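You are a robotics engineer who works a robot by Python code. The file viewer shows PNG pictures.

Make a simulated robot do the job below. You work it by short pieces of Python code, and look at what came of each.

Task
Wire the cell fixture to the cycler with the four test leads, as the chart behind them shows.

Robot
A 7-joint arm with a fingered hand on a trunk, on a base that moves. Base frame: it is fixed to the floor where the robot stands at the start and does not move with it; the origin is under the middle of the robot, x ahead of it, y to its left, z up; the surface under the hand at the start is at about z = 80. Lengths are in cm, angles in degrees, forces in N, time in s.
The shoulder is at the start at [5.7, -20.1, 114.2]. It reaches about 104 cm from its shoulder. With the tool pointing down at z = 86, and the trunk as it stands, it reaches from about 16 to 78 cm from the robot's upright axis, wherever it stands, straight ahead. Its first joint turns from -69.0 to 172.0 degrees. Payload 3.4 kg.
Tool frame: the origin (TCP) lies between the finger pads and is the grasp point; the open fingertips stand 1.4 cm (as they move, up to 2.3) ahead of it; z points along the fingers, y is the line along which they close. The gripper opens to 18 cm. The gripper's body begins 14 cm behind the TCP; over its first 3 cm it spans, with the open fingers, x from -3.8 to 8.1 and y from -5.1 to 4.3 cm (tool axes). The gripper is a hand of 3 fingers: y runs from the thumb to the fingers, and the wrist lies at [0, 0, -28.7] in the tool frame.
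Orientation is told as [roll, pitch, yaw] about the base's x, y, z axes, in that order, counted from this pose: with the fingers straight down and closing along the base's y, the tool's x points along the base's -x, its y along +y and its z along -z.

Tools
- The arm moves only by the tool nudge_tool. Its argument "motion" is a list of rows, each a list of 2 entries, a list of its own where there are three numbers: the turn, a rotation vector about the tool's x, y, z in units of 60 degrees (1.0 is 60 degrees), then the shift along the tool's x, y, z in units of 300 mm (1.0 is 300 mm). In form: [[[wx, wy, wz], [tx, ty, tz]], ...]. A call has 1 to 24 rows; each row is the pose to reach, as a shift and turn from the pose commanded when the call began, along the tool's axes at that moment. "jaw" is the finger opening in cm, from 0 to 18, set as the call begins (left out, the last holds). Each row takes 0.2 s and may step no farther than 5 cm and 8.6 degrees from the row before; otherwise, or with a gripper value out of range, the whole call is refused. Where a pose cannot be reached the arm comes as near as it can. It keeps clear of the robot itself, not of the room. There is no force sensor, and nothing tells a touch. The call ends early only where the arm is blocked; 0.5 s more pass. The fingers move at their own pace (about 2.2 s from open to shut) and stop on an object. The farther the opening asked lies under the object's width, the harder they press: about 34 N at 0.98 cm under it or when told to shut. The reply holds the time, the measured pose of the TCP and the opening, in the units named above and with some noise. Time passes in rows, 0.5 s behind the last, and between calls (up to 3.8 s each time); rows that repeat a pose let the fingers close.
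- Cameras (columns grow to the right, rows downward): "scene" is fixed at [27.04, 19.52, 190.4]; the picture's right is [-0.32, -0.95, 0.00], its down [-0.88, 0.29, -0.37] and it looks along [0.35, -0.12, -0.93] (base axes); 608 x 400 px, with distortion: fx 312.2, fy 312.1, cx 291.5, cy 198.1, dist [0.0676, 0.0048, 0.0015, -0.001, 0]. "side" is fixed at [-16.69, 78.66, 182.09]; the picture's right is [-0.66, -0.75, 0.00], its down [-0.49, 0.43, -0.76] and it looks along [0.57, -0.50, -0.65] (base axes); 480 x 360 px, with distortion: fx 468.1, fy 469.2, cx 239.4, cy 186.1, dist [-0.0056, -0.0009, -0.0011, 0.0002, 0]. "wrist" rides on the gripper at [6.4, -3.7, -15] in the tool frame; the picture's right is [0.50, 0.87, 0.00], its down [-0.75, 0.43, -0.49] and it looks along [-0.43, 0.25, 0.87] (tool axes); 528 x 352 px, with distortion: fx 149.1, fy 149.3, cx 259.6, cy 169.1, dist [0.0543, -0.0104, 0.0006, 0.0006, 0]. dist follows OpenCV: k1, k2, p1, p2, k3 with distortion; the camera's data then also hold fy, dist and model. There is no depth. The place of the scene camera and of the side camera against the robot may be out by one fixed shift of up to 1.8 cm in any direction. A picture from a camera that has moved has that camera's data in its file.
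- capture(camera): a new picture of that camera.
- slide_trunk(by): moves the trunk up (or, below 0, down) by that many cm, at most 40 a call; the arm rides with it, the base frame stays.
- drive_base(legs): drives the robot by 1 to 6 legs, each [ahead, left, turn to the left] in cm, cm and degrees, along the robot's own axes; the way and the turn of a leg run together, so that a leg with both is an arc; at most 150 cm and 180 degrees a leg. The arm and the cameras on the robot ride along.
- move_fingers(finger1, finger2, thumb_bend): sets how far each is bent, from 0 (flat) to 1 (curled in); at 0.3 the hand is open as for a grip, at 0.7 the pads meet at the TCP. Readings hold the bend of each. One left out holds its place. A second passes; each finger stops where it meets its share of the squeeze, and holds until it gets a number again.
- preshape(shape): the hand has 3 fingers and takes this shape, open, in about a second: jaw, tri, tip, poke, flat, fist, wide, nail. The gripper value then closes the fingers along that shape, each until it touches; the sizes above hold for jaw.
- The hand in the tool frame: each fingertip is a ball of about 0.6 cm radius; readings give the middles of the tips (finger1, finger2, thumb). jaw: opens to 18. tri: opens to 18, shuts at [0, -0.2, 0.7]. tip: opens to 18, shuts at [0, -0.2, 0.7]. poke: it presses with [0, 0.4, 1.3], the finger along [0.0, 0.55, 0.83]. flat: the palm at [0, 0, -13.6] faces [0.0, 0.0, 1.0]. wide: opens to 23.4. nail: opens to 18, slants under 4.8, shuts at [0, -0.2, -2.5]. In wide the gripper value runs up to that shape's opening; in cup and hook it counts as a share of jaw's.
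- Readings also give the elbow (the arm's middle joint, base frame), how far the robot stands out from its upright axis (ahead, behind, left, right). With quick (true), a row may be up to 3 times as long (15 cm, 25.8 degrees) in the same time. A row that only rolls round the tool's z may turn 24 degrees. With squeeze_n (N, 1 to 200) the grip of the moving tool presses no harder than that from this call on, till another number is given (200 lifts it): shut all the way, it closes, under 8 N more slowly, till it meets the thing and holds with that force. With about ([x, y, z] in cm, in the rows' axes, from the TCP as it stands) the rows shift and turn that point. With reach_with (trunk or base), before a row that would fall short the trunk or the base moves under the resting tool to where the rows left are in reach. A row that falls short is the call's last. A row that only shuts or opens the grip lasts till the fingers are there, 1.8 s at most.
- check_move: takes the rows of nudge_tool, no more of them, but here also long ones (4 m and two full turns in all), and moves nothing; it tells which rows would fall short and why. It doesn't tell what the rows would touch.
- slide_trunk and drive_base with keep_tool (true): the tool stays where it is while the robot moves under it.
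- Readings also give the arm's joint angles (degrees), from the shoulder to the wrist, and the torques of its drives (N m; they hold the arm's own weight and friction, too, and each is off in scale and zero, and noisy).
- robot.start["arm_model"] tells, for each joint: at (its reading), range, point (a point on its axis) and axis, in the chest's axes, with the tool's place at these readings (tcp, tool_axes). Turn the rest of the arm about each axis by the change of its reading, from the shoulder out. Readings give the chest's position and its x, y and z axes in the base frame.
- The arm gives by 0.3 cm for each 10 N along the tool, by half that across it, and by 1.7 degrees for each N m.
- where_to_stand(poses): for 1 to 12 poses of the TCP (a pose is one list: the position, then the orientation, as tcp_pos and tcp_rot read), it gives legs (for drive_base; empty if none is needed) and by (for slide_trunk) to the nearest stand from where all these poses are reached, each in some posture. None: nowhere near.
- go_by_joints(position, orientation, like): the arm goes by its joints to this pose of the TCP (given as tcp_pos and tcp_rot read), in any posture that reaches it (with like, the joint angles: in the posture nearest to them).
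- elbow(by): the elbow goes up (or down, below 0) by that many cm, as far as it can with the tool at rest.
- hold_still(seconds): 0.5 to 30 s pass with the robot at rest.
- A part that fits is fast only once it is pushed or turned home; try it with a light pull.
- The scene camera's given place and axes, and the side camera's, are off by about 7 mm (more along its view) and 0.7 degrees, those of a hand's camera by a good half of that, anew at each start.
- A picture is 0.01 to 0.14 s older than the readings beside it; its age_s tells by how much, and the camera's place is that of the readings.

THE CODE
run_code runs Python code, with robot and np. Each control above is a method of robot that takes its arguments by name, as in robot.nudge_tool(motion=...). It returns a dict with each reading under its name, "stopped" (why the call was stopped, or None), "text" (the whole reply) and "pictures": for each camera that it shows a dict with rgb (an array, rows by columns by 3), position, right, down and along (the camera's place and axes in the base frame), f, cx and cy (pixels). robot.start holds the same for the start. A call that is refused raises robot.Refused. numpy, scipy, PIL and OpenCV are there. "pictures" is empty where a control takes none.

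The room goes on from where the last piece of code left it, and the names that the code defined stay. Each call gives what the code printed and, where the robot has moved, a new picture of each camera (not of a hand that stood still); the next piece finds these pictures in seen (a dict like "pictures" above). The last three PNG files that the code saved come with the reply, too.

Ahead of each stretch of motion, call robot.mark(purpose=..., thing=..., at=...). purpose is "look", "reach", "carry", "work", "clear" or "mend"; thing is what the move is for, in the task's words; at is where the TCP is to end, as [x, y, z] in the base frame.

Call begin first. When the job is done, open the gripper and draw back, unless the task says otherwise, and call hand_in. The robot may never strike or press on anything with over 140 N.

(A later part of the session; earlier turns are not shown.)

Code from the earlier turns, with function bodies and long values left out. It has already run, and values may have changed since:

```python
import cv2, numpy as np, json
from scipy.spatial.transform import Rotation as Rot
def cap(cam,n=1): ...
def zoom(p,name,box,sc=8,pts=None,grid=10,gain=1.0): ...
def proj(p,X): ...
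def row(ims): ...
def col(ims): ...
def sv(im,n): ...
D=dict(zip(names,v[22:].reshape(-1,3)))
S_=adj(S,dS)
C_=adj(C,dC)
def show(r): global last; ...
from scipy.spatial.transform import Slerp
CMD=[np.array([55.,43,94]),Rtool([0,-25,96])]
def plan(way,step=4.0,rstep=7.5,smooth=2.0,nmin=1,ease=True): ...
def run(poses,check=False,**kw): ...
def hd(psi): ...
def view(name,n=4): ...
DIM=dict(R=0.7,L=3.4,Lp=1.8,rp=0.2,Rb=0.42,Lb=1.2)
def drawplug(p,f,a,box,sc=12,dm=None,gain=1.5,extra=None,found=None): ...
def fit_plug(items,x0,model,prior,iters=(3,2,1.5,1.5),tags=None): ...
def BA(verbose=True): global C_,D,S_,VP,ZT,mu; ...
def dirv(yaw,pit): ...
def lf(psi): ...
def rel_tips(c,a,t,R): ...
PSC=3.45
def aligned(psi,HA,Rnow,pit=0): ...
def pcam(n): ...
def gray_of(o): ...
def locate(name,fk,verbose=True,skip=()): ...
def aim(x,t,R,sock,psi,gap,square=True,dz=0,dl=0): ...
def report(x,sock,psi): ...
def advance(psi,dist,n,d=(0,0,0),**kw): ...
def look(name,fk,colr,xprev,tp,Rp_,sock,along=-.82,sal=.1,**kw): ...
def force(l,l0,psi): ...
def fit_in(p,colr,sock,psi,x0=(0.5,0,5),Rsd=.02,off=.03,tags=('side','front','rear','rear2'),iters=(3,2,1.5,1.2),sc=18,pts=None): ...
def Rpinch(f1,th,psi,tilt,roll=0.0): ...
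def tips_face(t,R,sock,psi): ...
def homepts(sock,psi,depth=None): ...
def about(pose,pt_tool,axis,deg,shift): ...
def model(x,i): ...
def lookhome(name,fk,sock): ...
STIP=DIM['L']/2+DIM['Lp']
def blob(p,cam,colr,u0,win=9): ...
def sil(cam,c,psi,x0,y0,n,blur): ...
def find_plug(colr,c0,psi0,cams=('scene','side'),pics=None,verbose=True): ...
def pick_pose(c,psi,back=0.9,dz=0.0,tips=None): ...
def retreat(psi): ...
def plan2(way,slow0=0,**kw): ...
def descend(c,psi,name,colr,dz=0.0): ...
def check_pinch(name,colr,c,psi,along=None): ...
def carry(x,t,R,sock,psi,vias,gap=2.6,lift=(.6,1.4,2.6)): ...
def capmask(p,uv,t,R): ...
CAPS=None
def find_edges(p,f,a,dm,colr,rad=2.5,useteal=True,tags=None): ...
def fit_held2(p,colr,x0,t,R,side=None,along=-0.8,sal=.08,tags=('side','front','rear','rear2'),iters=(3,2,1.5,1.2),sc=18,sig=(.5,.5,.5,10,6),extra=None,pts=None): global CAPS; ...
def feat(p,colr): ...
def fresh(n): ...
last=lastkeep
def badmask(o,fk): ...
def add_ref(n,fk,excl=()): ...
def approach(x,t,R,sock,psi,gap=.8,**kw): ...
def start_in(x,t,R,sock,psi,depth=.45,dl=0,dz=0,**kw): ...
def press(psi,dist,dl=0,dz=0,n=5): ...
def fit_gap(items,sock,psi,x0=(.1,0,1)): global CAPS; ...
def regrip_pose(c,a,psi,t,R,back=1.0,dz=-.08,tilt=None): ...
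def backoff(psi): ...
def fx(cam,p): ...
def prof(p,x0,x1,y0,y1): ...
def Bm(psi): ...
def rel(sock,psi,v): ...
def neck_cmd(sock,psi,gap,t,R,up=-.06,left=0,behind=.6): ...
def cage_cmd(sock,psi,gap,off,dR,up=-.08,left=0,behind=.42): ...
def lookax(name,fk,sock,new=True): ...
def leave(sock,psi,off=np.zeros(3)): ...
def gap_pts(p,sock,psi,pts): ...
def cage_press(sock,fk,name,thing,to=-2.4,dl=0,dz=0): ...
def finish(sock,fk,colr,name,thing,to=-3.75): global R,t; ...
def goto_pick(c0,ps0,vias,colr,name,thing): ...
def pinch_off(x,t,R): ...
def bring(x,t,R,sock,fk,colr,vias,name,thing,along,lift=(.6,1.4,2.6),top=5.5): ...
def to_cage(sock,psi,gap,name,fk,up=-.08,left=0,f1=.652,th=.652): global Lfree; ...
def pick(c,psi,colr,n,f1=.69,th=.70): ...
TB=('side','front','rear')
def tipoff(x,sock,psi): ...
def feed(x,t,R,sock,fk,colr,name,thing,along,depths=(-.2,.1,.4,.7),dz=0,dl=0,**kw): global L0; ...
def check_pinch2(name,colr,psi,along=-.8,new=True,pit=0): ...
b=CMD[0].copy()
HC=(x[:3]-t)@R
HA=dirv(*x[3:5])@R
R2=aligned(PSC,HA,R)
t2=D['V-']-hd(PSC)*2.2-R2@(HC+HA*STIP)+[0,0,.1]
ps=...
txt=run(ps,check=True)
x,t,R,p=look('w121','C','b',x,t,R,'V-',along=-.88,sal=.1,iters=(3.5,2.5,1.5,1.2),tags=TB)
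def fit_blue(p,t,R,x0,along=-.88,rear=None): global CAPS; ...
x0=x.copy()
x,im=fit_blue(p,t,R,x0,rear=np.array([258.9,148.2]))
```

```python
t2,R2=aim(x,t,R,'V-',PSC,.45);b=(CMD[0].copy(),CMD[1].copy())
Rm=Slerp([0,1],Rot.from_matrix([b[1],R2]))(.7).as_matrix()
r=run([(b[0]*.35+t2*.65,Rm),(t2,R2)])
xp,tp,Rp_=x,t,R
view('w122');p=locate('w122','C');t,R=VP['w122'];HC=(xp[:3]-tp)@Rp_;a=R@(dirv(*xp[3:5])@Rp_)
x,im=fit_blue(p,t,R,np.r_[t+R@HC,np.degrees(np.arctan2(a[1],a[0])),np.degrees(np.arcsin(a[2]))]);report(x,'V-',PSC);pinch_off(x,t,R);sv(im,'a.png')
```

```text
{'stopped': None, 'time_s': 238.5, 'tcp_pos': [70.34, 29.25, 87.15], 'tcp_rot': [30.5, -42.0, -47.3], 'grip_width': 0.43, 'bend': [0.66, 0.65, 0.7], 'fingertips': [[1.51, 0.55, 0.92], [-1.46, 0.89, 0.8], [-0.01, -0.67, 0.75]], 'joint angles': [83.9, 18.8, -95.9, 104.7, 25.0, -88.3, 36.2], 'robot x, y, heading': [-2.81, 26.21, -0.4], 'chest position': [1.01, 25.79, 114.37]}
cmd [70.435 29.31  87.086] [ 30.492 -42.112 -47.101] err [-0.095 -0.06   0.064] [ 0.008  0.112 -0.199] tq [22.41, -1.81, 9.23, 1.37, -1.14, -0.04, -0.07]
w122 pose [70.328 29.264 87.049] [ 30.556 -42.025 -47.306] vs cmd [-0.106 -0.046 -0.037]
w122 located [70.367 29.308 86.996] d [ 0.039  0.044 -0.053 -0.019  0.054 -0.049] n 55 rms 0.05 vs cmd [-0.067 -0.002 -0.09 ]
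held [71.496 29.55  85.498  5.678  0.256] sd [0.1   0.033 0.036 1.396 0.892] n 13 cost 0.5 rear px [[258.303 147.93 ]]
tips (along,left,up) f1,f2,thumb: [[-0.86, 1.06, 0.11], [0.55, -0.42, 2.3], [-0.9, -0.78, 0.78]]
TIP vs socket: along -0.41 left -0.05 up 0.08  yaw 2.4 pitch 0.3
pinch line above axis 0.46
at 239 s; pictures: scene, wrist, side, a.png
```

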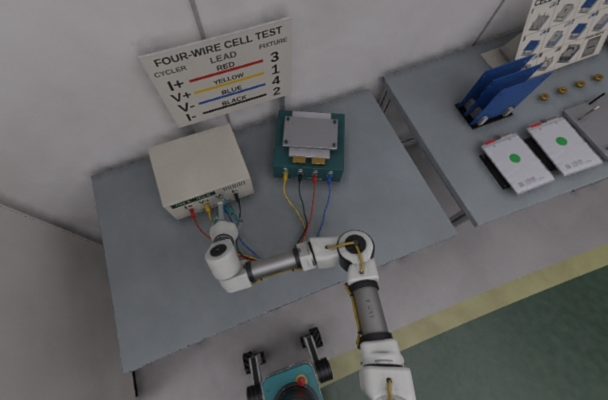

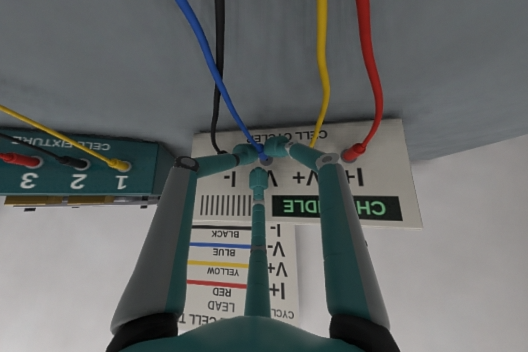

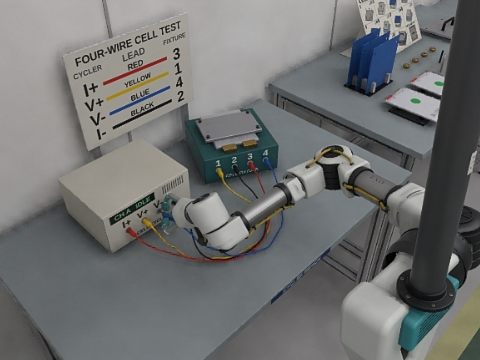

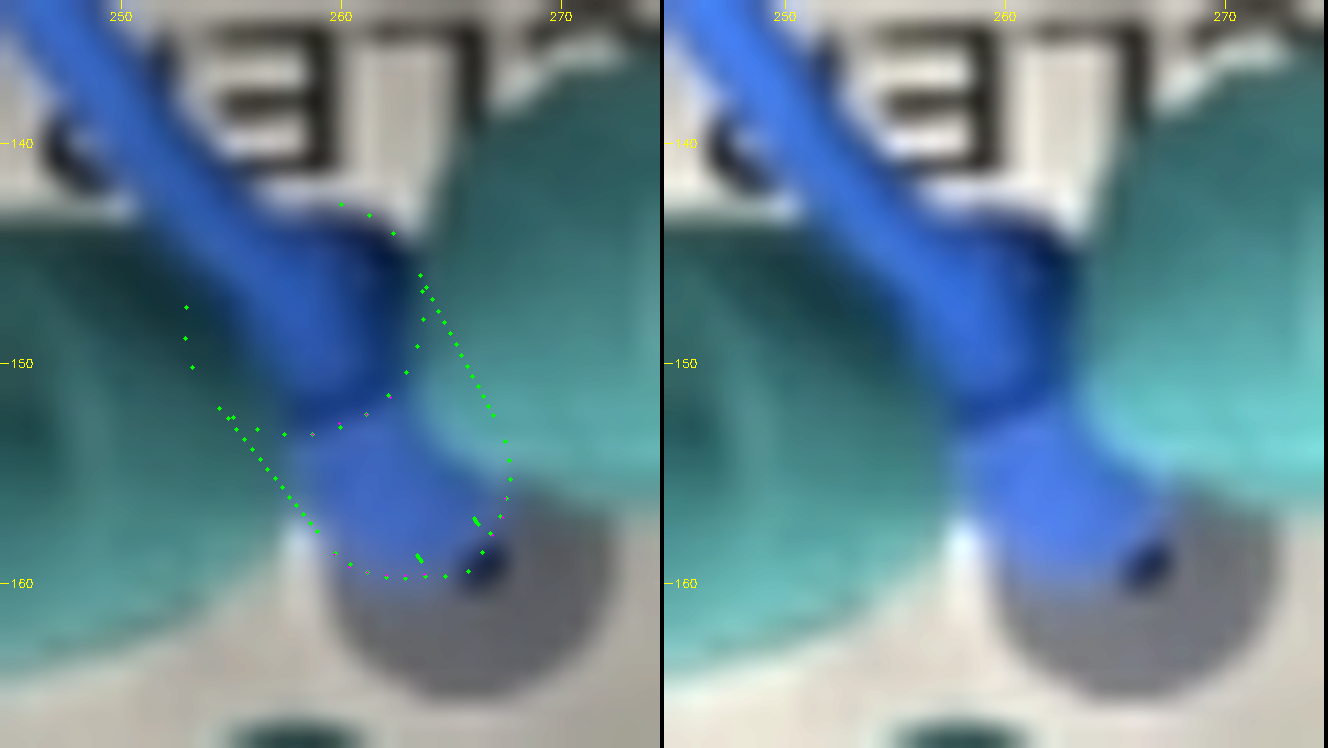

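```python
L0=last
robot.mark(purpose='work',thing='blue test lead, plug into V-',at=aim(x,t,R,'V-',PSC,-.7)[0].tolist())
r=run([aim(x,t,R,'V-',PSC,-d,square=False,dz=.02) for d in(-.18,.12,.42,.68)]);force(last,L0,PSC)
xp,tp,Rp_=x,t,R
view('w123');p=locate('w123','C');t,R=VP['w123'];HC=(xp[:3]-tp)@Rp_;a=R@(dirv(*xp[3:5])@Rp_)
x,im=fit_blue(p,t,R,np.r_[t+R@HC,np.degrees(np.arctan2(a[1],a[0])),np.degrees(np.arcsin(a[2]))+2]);report(x,'V-',PSC);pinch_off(x,t,R);sv(im,'a.png')
xg,im,c_,a_=fit_gap([(p,'b')],'V-',PSC,x0=(1.2,x[3]-PSC,x[4]))
sS=cap('side',8);q=fx(S_,sS);u=proj(q,D['V-']-hd(PSC)*2)[0]
sv(row([im,col([drawplug(q,D['V-']-hd(PSC)*g_,hd(PSC),(u[0]-14,u[1]-9,u[0]+14,u[1]+9),20,gain=1.3) for g_ in(1.2,1.78)])]),'b.png')
```

```text
{'stopped': None, 'time_s': 239.9, 'tcp_pos': [71.55, 29.55, 87.16], 'tcp_rot': [30.6, -42.0, -47.3], 'grip_width': 0.0, 'bend': [0.69, 0.65, 0.71], 'fingertips': [[0.96, 0.01, 0.68], [-1.46, 0.89, 0.8], [0.08, -0.27, 0.65]], 'joint angles': [84.0, 18.1, -95.6, 102.4, 25.3, -86.9, 35.3], 'robot x, y, heading': [-2.82, 26.21, -0.4], 'chest position': [1.04, 25.88, 114.56]}
cmd [71.517 29.42  87.024] [ 30.492 -42.112 -47.101] err [0.033 0.13  0.136] [ 0.108  0.112 -0.199] tq [21.74, 0.21, 8.35, 0.09, -0.89, -0.61, -0.13]
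hand pushes with (along,left,up) N: [ 1.3 -2.3 -1.6]
w123 pose [71.5   29.516 87.114] [ 30.647 -42.015 -47.369] vs cmd [-0.017  0.096  0.09 ]
w123 located [71.474 29.569 87.084] d [-0.026  0.054 -0.03   0.04   0.043 -0.012] n 65 rms 0.05 vs cmd [-0.043  0.149  0.061]
held [72.585 29.674 85.978 10.948  2.158] sd [0.117 0.101 0.144 4.856 5.537] n 4 cost 0.6 rear px [[255.875 150.913]]
tips (along,left,up) f1,f2,thumb: [[-0.98, 0.57, 0.07], [0.61, -0.33, 1.89], [-0.79, -0.19, 0.56]]
TIP vs socket: along 0.66 left 0.31 up 0.67  yaw 7.6 pitch 2.2
pinch line above axis 0.37
GAP,yaw,pitch,R,off [ 1.645  8.442  4.825  0.619 -0.004  0.001] sd [0.429 2.206 3.059 0.019 0.021 0.02 ] n 12 cost 6.5
at 240 s; pictures: scene, wrist, side, a.png, b.png
```

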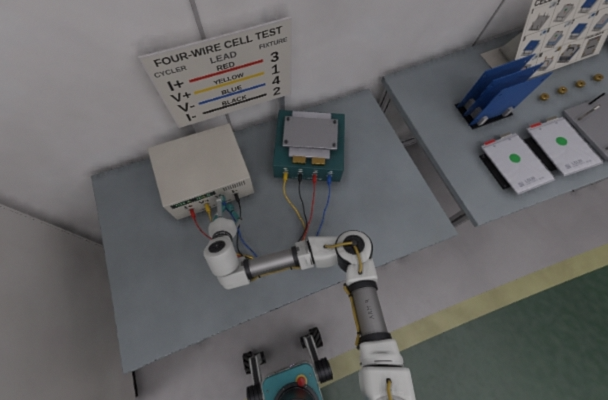

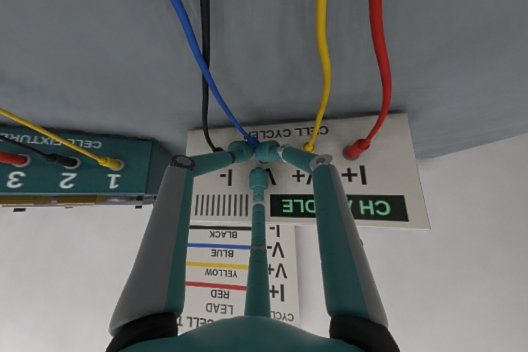

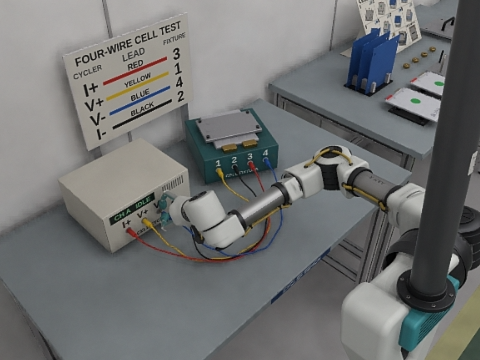

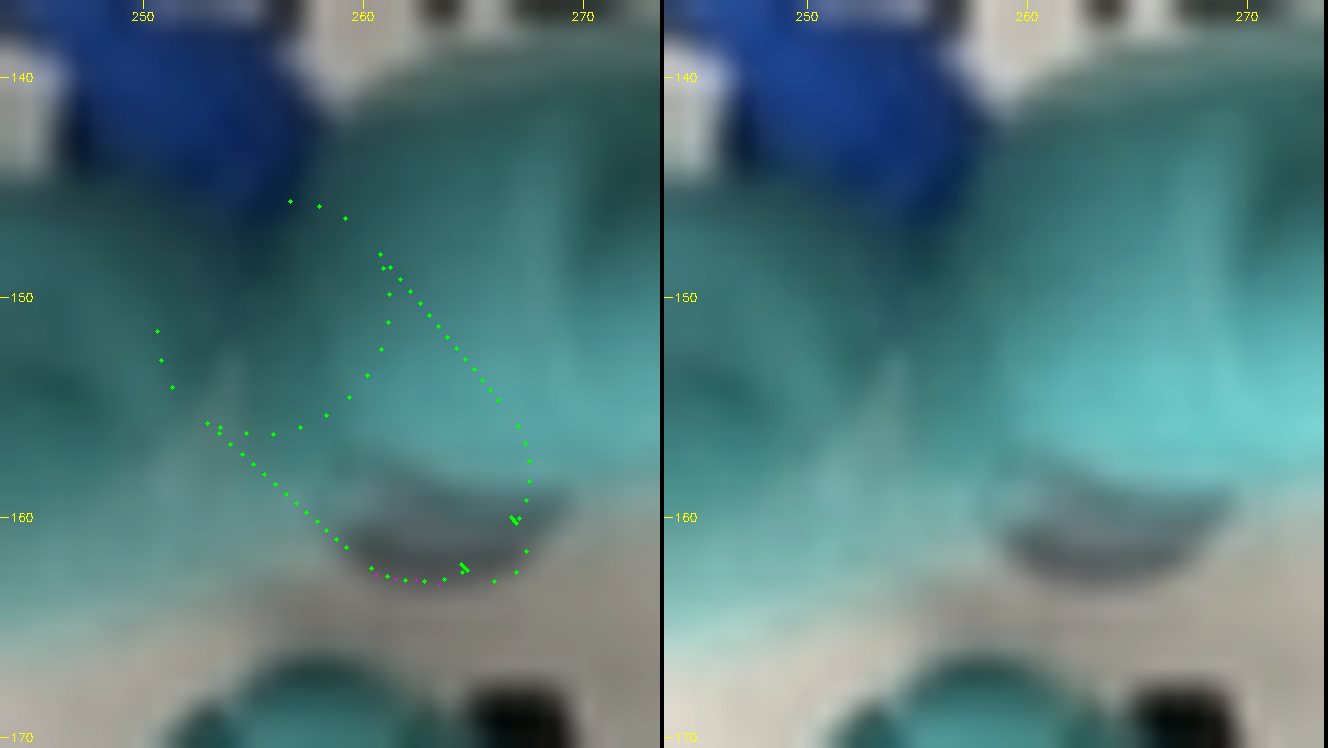

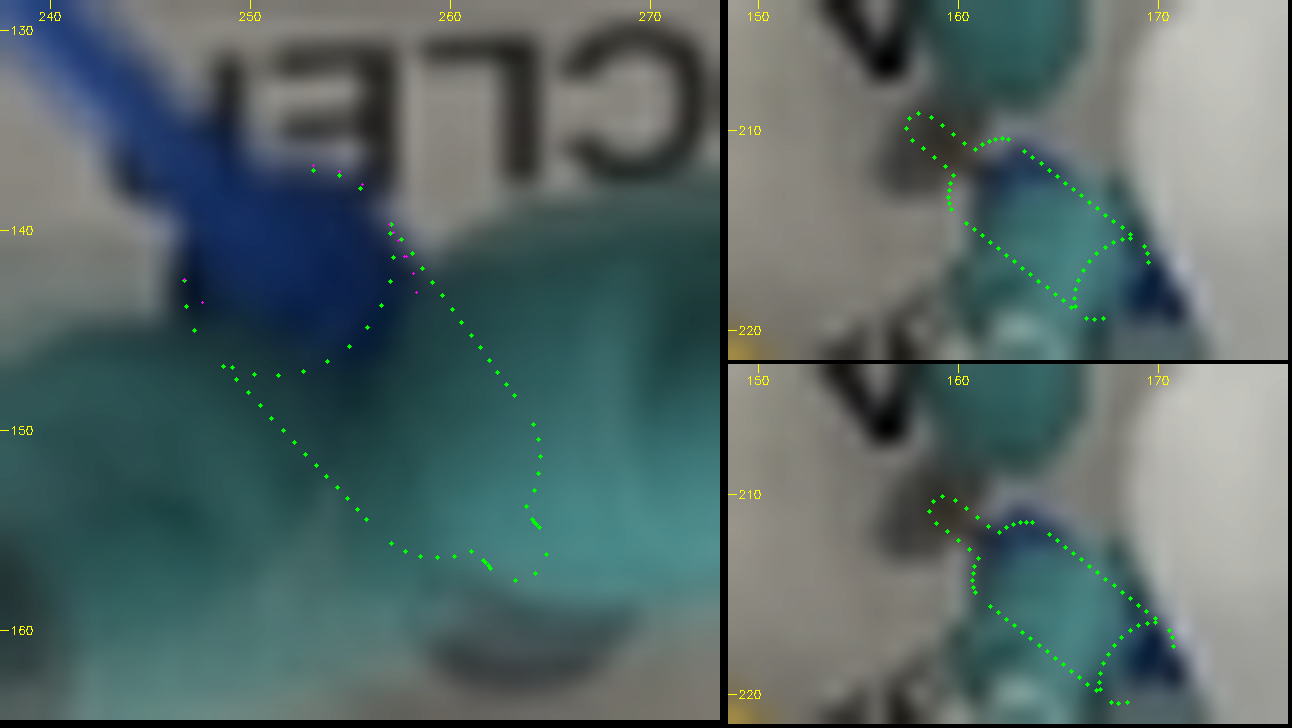

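```python
tips_face(t,R,'V-',PSC)
robot.mark(purpose='mend',thing='blue test lead, ease off the plug that slipped in the pinch at V-',at=(CMD[0]+[0,0,.5]).tolist())
r=run([(CMD[0]+[0,0,.5]+lf(PSC)*.1,CMD[1].copy())]);force(last,L0,PSC)
show(robot.move_fingers(finger1=.645,finger2=.652,thumb_bend=.645))
view('w124',6);p=locate('w124','C');t,R=VP['w124'];tips_face(t,R,'V-',PSC)
xg,im,c_,a_=fit_gap([(p,'b')],'V-',PSC,x0=(1.4,4,5))
sS=cap('side',8);q=fx(S_,sS);u=proj(q,D['V-']-hd(PSC)*2)[0]
sv(row([im,drawplug(q,c_+a_*1.5,a_,(u[0]-14,u[1]-14,u[0]+16,u[1]+16),22,gain=1.3)]),'a.png')
```

```text
tips vs socket [[-3.64, 0.32, 0.58], [-2.01, -0.38, 2.46], [-3.37, -0.41, 1.08]]
{'stopped': None, 'time_s': 241.4, 'tcp_pos': [71.56, 29.39, 87.44], 'tcp_rot': [30.5, -42.0, -47.3], 'grip_width': 0.0, 'bend': [0.71, 0.65, 0.7], 'fingertips': [[0.45, -0.14, 0.46], [-1.46, 0.89, 0.8], [-0.03, -0.87, 0.86]], 'joint angles': [84.3, 18.1, -95.3, 102.5, 25.6, -87.2, 35.1], 'robot x, y, heading': [-2.81, 26.21, -0.4], 'chest position': [1.08, 25.85, 114.55]}
cmd [71.511 29.52  87.524] [ 30.492 -42.112 -47.101] err [ 0.049 -0.13  -0.084] [ 0.008  0.112 -0.199] tq [23.29, -1.79, 9.18, 0.89, -1.13, 0.07, -0.09]
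hand pushes with (along,left,up) N: [ 1.4  0.2 -0.4]
{'stopped': None, 'time_s': 242.3, 'tcp_pos': [71.57, 29.4, 87.45], 'tcp_rot': [30.5, -42.0, -47.3], 'grip_width': 1.79, 'bend': [0.65, 0.65, 0.65], 'fingertips': [[1.49, 0.87, 0.76], [-1.46, 0.89, 0.8], [-0.03, -1.94, 0.68]], 'joint angles': [84.3, 18.1, -95.3, 102.5, 25.6, -87.2, 35.1], 'robot x, y, heading': [-2.81, 26.21, -0.4], 'chest position': [1.09, 25.84, 114.55]}
w124 pose [71.466 29.462 87.459] [ 30.523 -42.005 -47.369] vs cmd [-0.045 -0.058 -0.064]
w124 located [71.512 29.494 87.411] d [ 0.046  0.031 -0.048  0.026  0.044 -0.017] n 50 rms 0.06 vs cmd [ 0.001 -0.026 -0.113]
tips vs socket [[-3.4, 1.23, 0.83], [-1.98, -0.46, 2.78], [-4.02, -1.91, 0.83]]
GAP,yaw,pitch,R,off [ 1.371 -0.136  6.617  0.639 -0.009  0.004] sd [0.125 0.509 0.933 0.008 0.02  0.02 ] n 46 cost 8.0
at 242 s; pictures: scene, wrist, side, a.png
```

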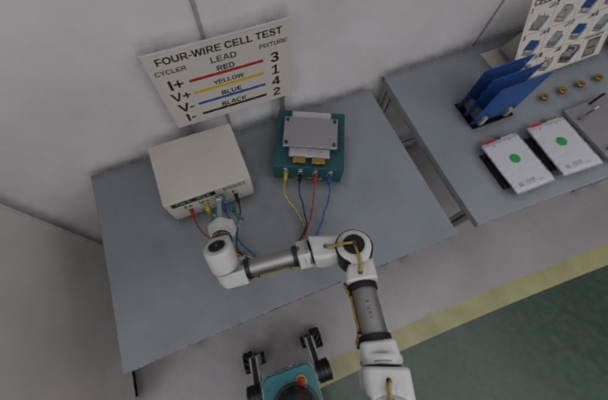

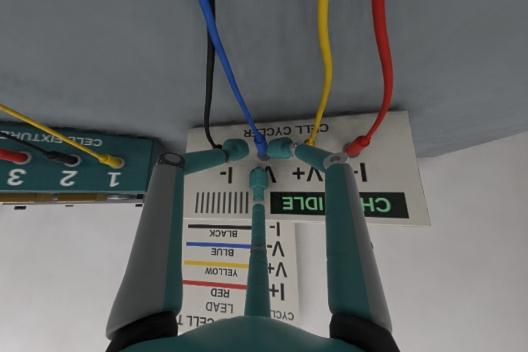

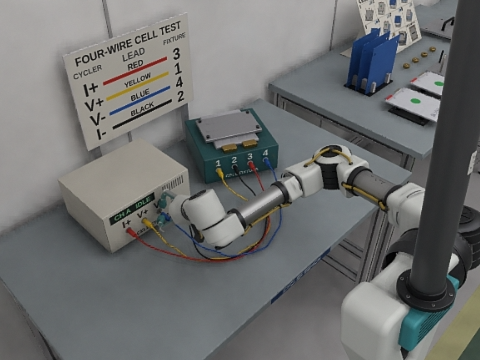

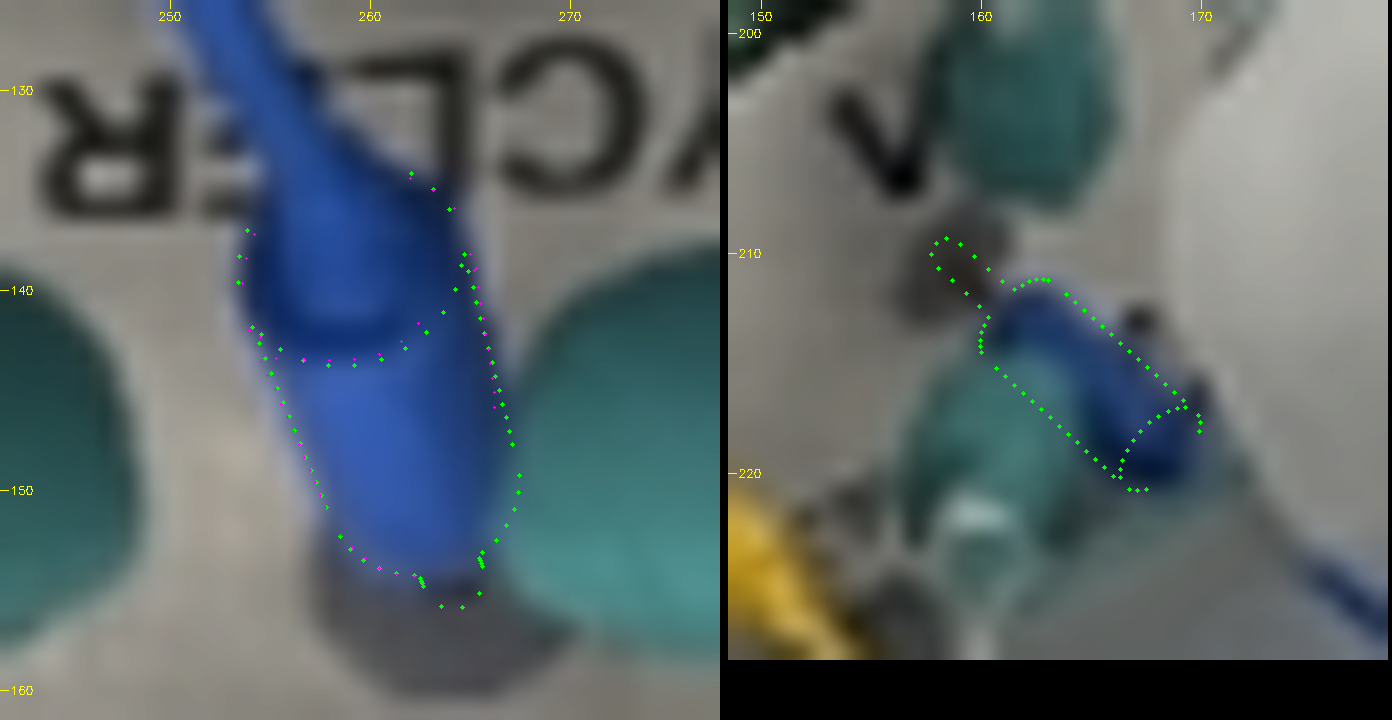

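```python
cm,Rc=cage_cmd('V-',PSC,1.37,np.array([0,0,-.13]),np.eye(3),up=-.45,left=0,behind=.36)
robot.mark(purpose='reach',thing='neck of the blue plug in V-, to press it home',at=cm.tolist())
run(plan([(cm,Rc)],step=1.3,rstep=7),squeeze_n=34);Lfree=last
im,T=lookax('w125','C','V-');sv(im,'a.png')
```

```text
{'stopped': None, 'time_s': 244.5, 'tcp_pos': [69.92, 29.6, 85.48], 'tcp_rot': [46.6, -51.9, -51.3], 'grip_width': 1.89, 'bend': [0.64, 0.65, 0.65], 'fingertips': [[1.63, 0.96, 0.73], [-1.46, 0.89, 0.8], [0.01, -1.97, 0.78]], 'joint angles': [79.5, 23.1, -104.6, 106.8, 0.9, -80.6, 41.8], 'robot x, y, heading': [-2.81, 26.21, -0.4], 'chest position': [1.11, 25.78, 114.41]}
cmd [69.853 29.649 85.385] [ 46.622 -52.03  -51.074] err [ 0.067 -0.049  0.095] [-0.022  0.13  -0.226] tq [21.67, -1.62, 9.02, 1.95, -0.95, -0.01, -0.13]
w125 pose [69.976 29.696 85.398] [ 46.619 -51.884 -51.238] vs cmd [0.124 0.047 0.013]
w125 located [69.975 29.74  85.358] d [-0.001  0.045 -0.04  -0.021  0.003  0.014] n 40 rms 0.04 vs cmd [ 0.123  0.091 -0.027]
tips vs socket [[-4.9, 1.73, -1.23], [-3.74, 0.12, 1.14], [-4.94, -1.62, -1.29]]
centre [-4.6   0.08 -0.35]
at 244 s; pictures: scene, wrist, side, a.png
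```

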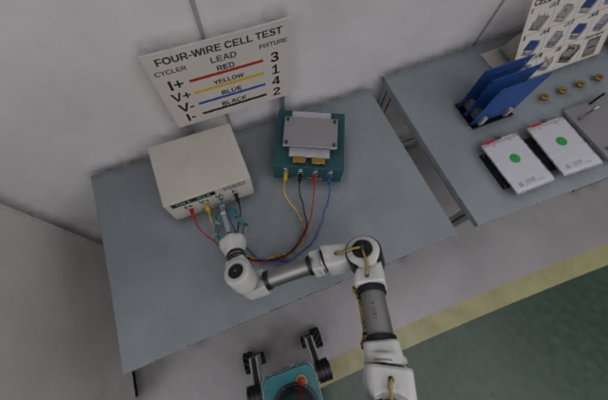

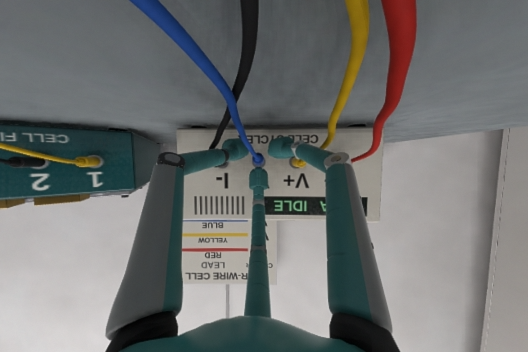

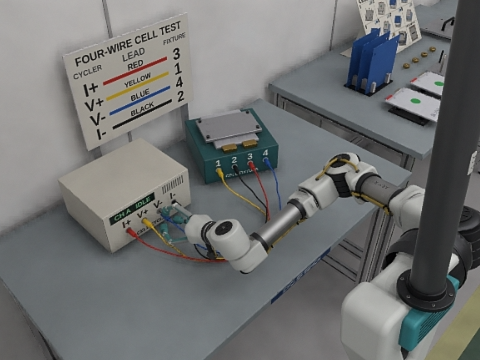

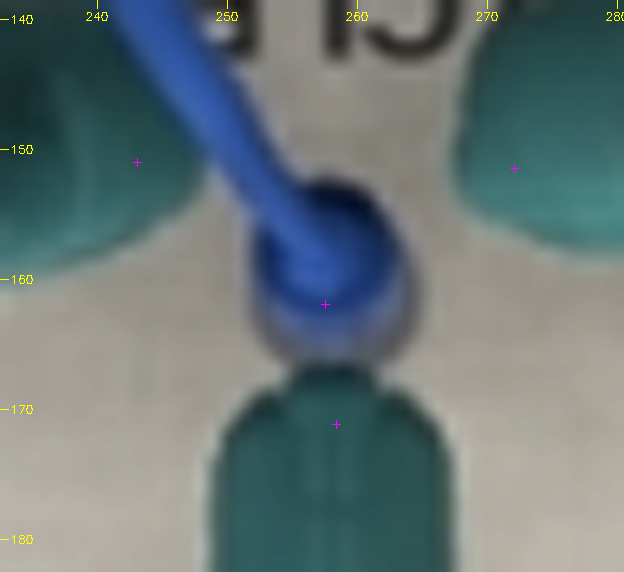

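```python
im2,T=cage_press('V-','C','w126','blue test lead',dz=.57,dl=-.03);sv(row([im,im2]),'a.png')
```

```text
{'stopped': None, 'time_s': 245.5, 'tcp_pos': [70.01, 29.73, 85.58], 'tcp_rot': [46.9, -51.9, -51.4], 'grip_width': 0.01, 'bend': [0.71, 0.67, 0.7], 'fingertips': [[0.4, 0.47, 0.51], [-1.26, 0.56, 0.95], [0.01, -0.77, 0.82]], 'joint angles': [79.4, 23.1, -104.6, 106.8, 0.7, -80.7, 41.8], 'robot x, y, heading': [-2.81, 26.21, -0.4], 'chest position': [1.06, 25.77, 114.41]}
hand pushes with (along,left,up) N: [ 0.1 -0.3 -1.6]
{'stopped': None, 'time_s': 247.5, 'tcp_pos': [71.96, 29.94, 85.49], 'tcp_rot': [45.9, -51.7, -50.4], 'grip_width': 0.01, 'bend': [0.71, 0.62, 0.7], 'fingertips': [[0.51, 0.28, 0.61], [-2.7, 0.04, 1.07], [0.0, -0.43, 0.7]], 'joint angles': [79.9, 22.6, -103.6, 103.7, 2.3, -77.7, 40.5], 'robot x, y, heading': [-2.8, 26.22, -0.4], 'chest position': [1.05, 25.92, 114.35]}
cmd [72.181 29.753 85.955] [ 46.622 -52.03  -51.074] err [-0.221  0.187 -0.465] [-0.722  0.33   0.674] tq [28.1, 1.44, 12.92, 0.21, -3.07, -1.07, -0.08]
hand pushes with (along,left,up) N: [ 4.4 -2.4  7.2]
w126 pose [71.93  29.956 85.448] [ 45.92  -51.714 -50.377] vs cmd [-0.25   0.203 -0.507]
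w126 located [71.92  30.049 85.443] d [-0.011  0.093 -0.005  0.018  0.009 -0.059] n 35 rms 0.05 vs cmd [-0.261  0.296 -0.512]
tips vs socket [[-2.81, 0.78, -0.53], [-1.27, -1.04, 1.69], [-2.7, -0.09, -0.48]]
centre [-2.65  0.28 -0.27]
at 247 s; pictures: scene, wrist, side, a.png
```

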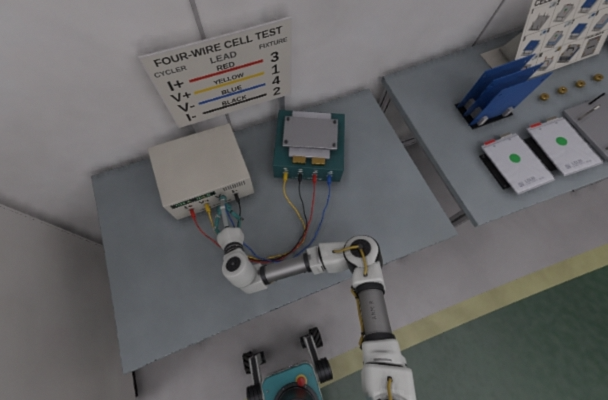

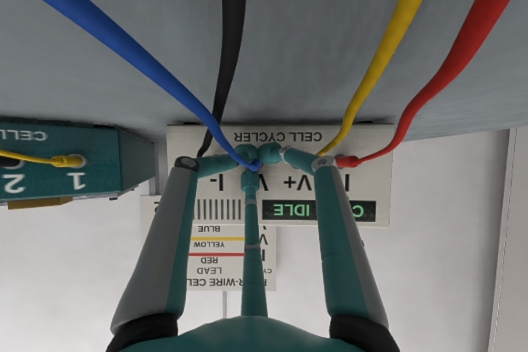

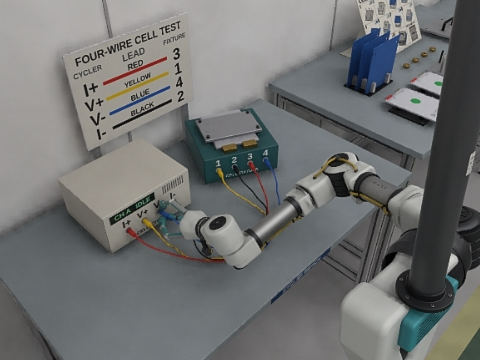

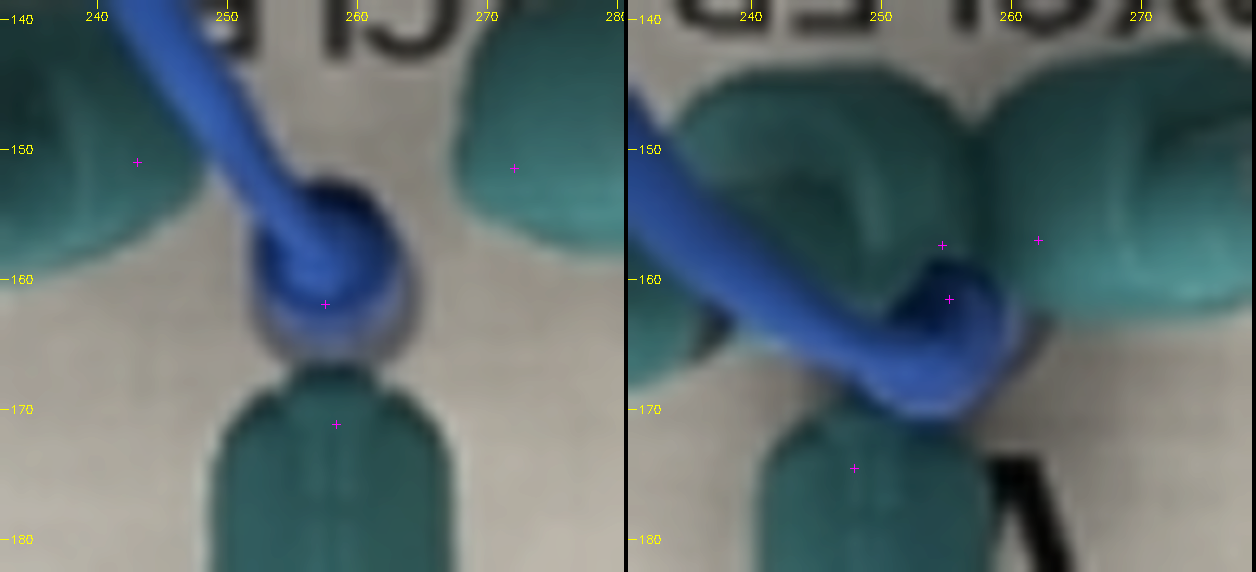

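```python
sS=cap('side',8);sC=cap('scene',8);rs=[]
t,R=VP['w126'];Tw=np.array(last['fingertips'])@R.T+t
for cam,pp in((S_,sS),(C_,sC)):
    q=fx(cam,pp);u=proj(q,D['V-']-hd(PSC)*2)[0];box=(u[0]-16,u[1]-16,u[0]+16,u[1]+12)
    rs.append(row([zoom(q,None,box,16,gain=1.5,pts=proj(q,Tw))]+[drawplug(q,D['V-']-hd(PSC)*g_,dirv(PSC+3,-6),box,16,gain=1.5) for g_ in(.4,1.3)]))
sv(col(rs),'a.png')
sv(zoom(pcam('w126'),None,(190,120,330,230),9,gain=1.4),'b.png')
```

```text
at 247 s; pictures: a.png, b.png
```

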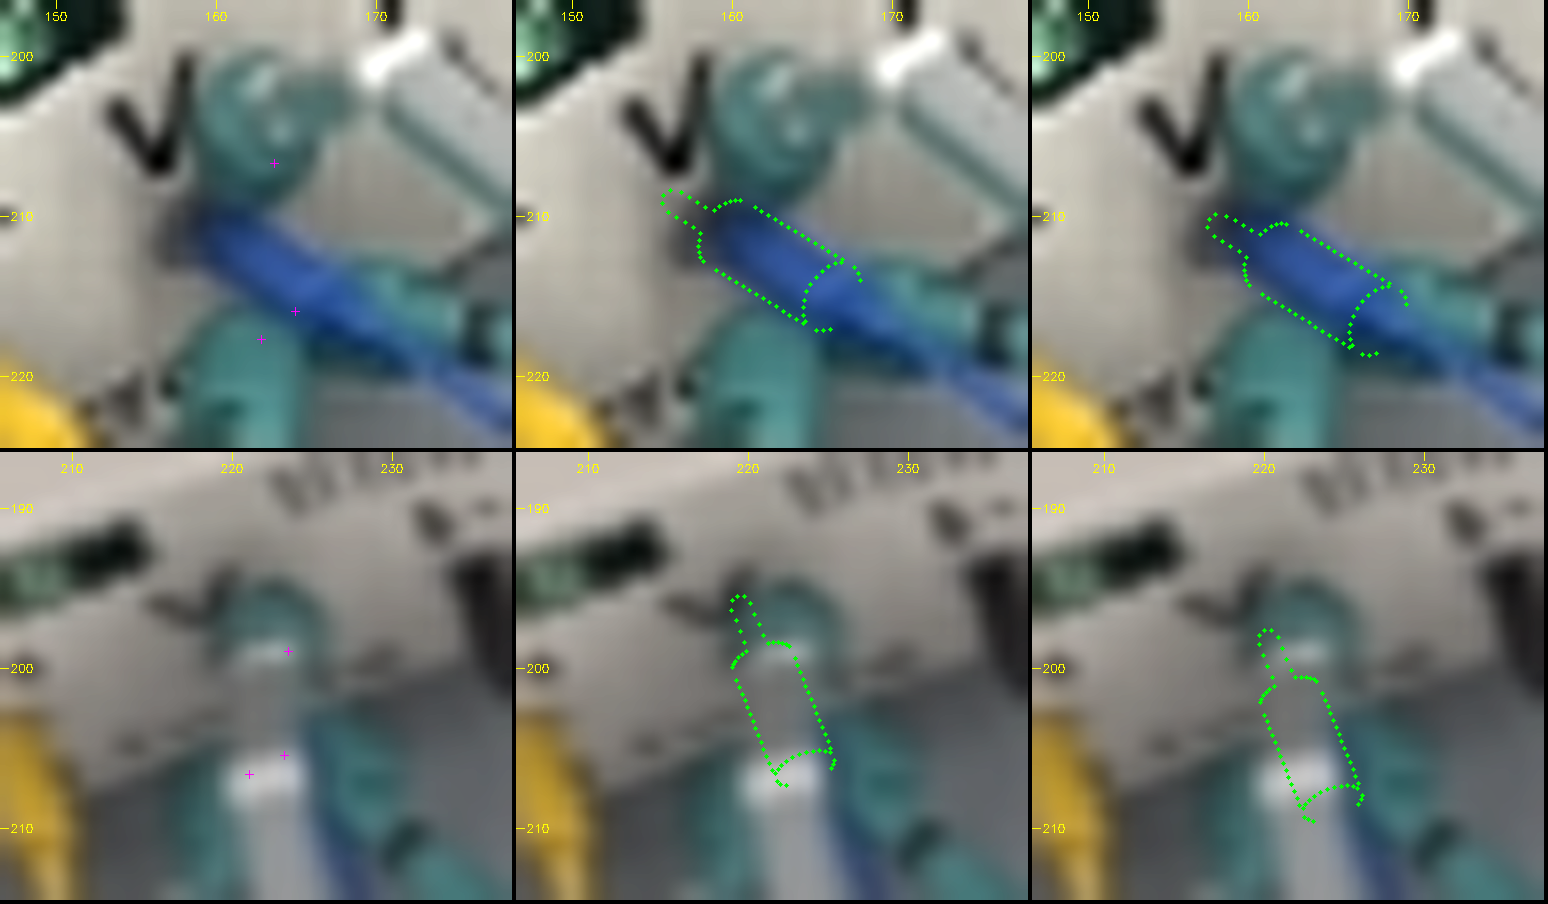

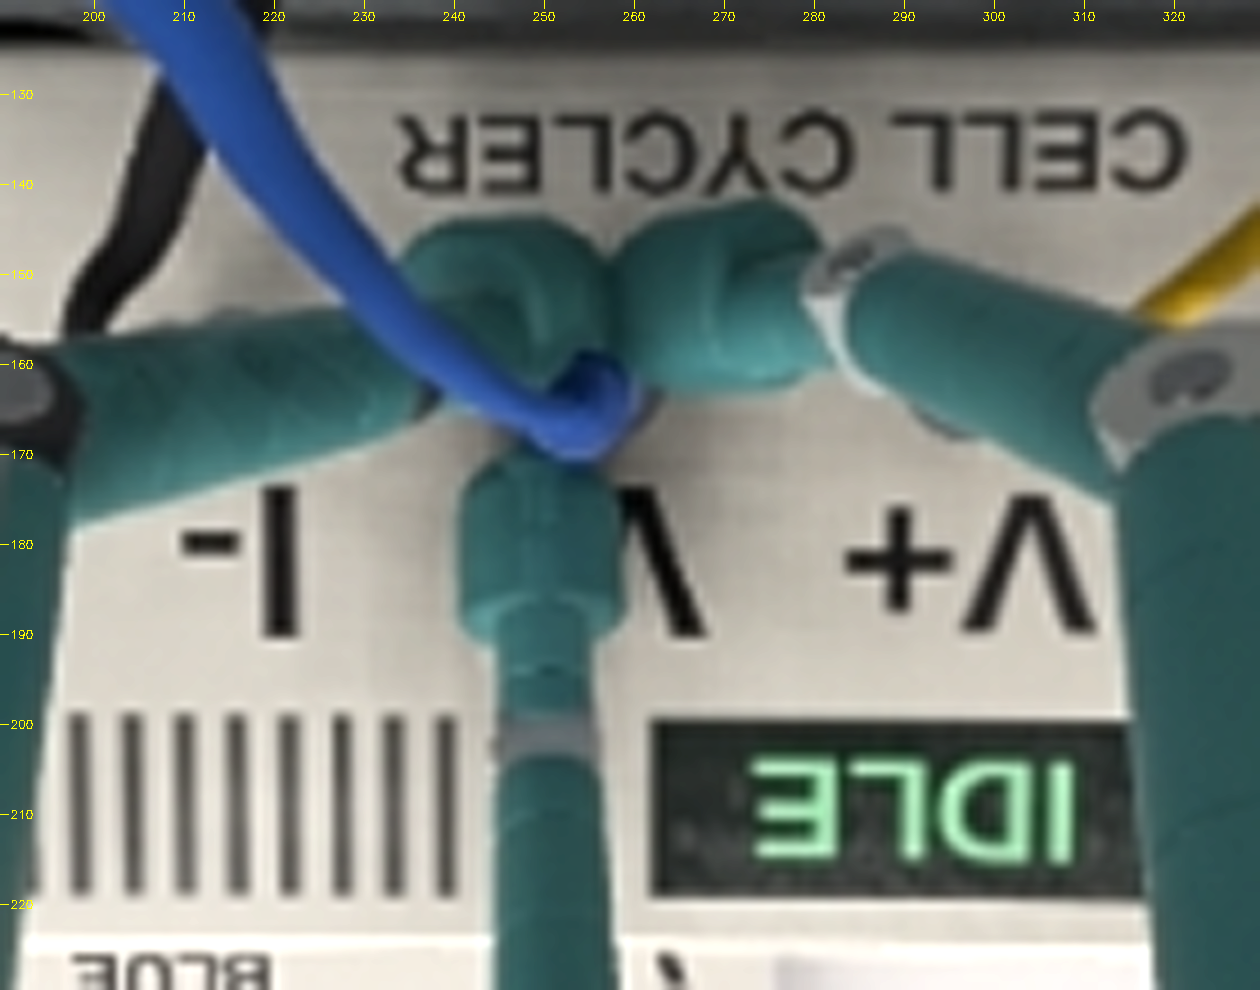

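```python
s=cap('side',8); sc=cap('scene',4); w=cap('wrist',4)
from PIL import Image
Image.fromarray(np.clip(s['rgb'],0,255).astype('uint8')).resize((1440,1080),Image.LANCZOS).save('s.png')
Image.fromarray(np.clip(w['rgb'],0,255).astype('uint8')).resize((1584,1056),Image.LANCZOS).save('w.png')
Image.fromarray(np.clip(sc['rgb'],0,255).astype('uint8')).resize((1520,1000),Image.LANCZOS).save('sc.png')
```

```text
at 247 s; pictures: s.png, w.png, sc.png
```

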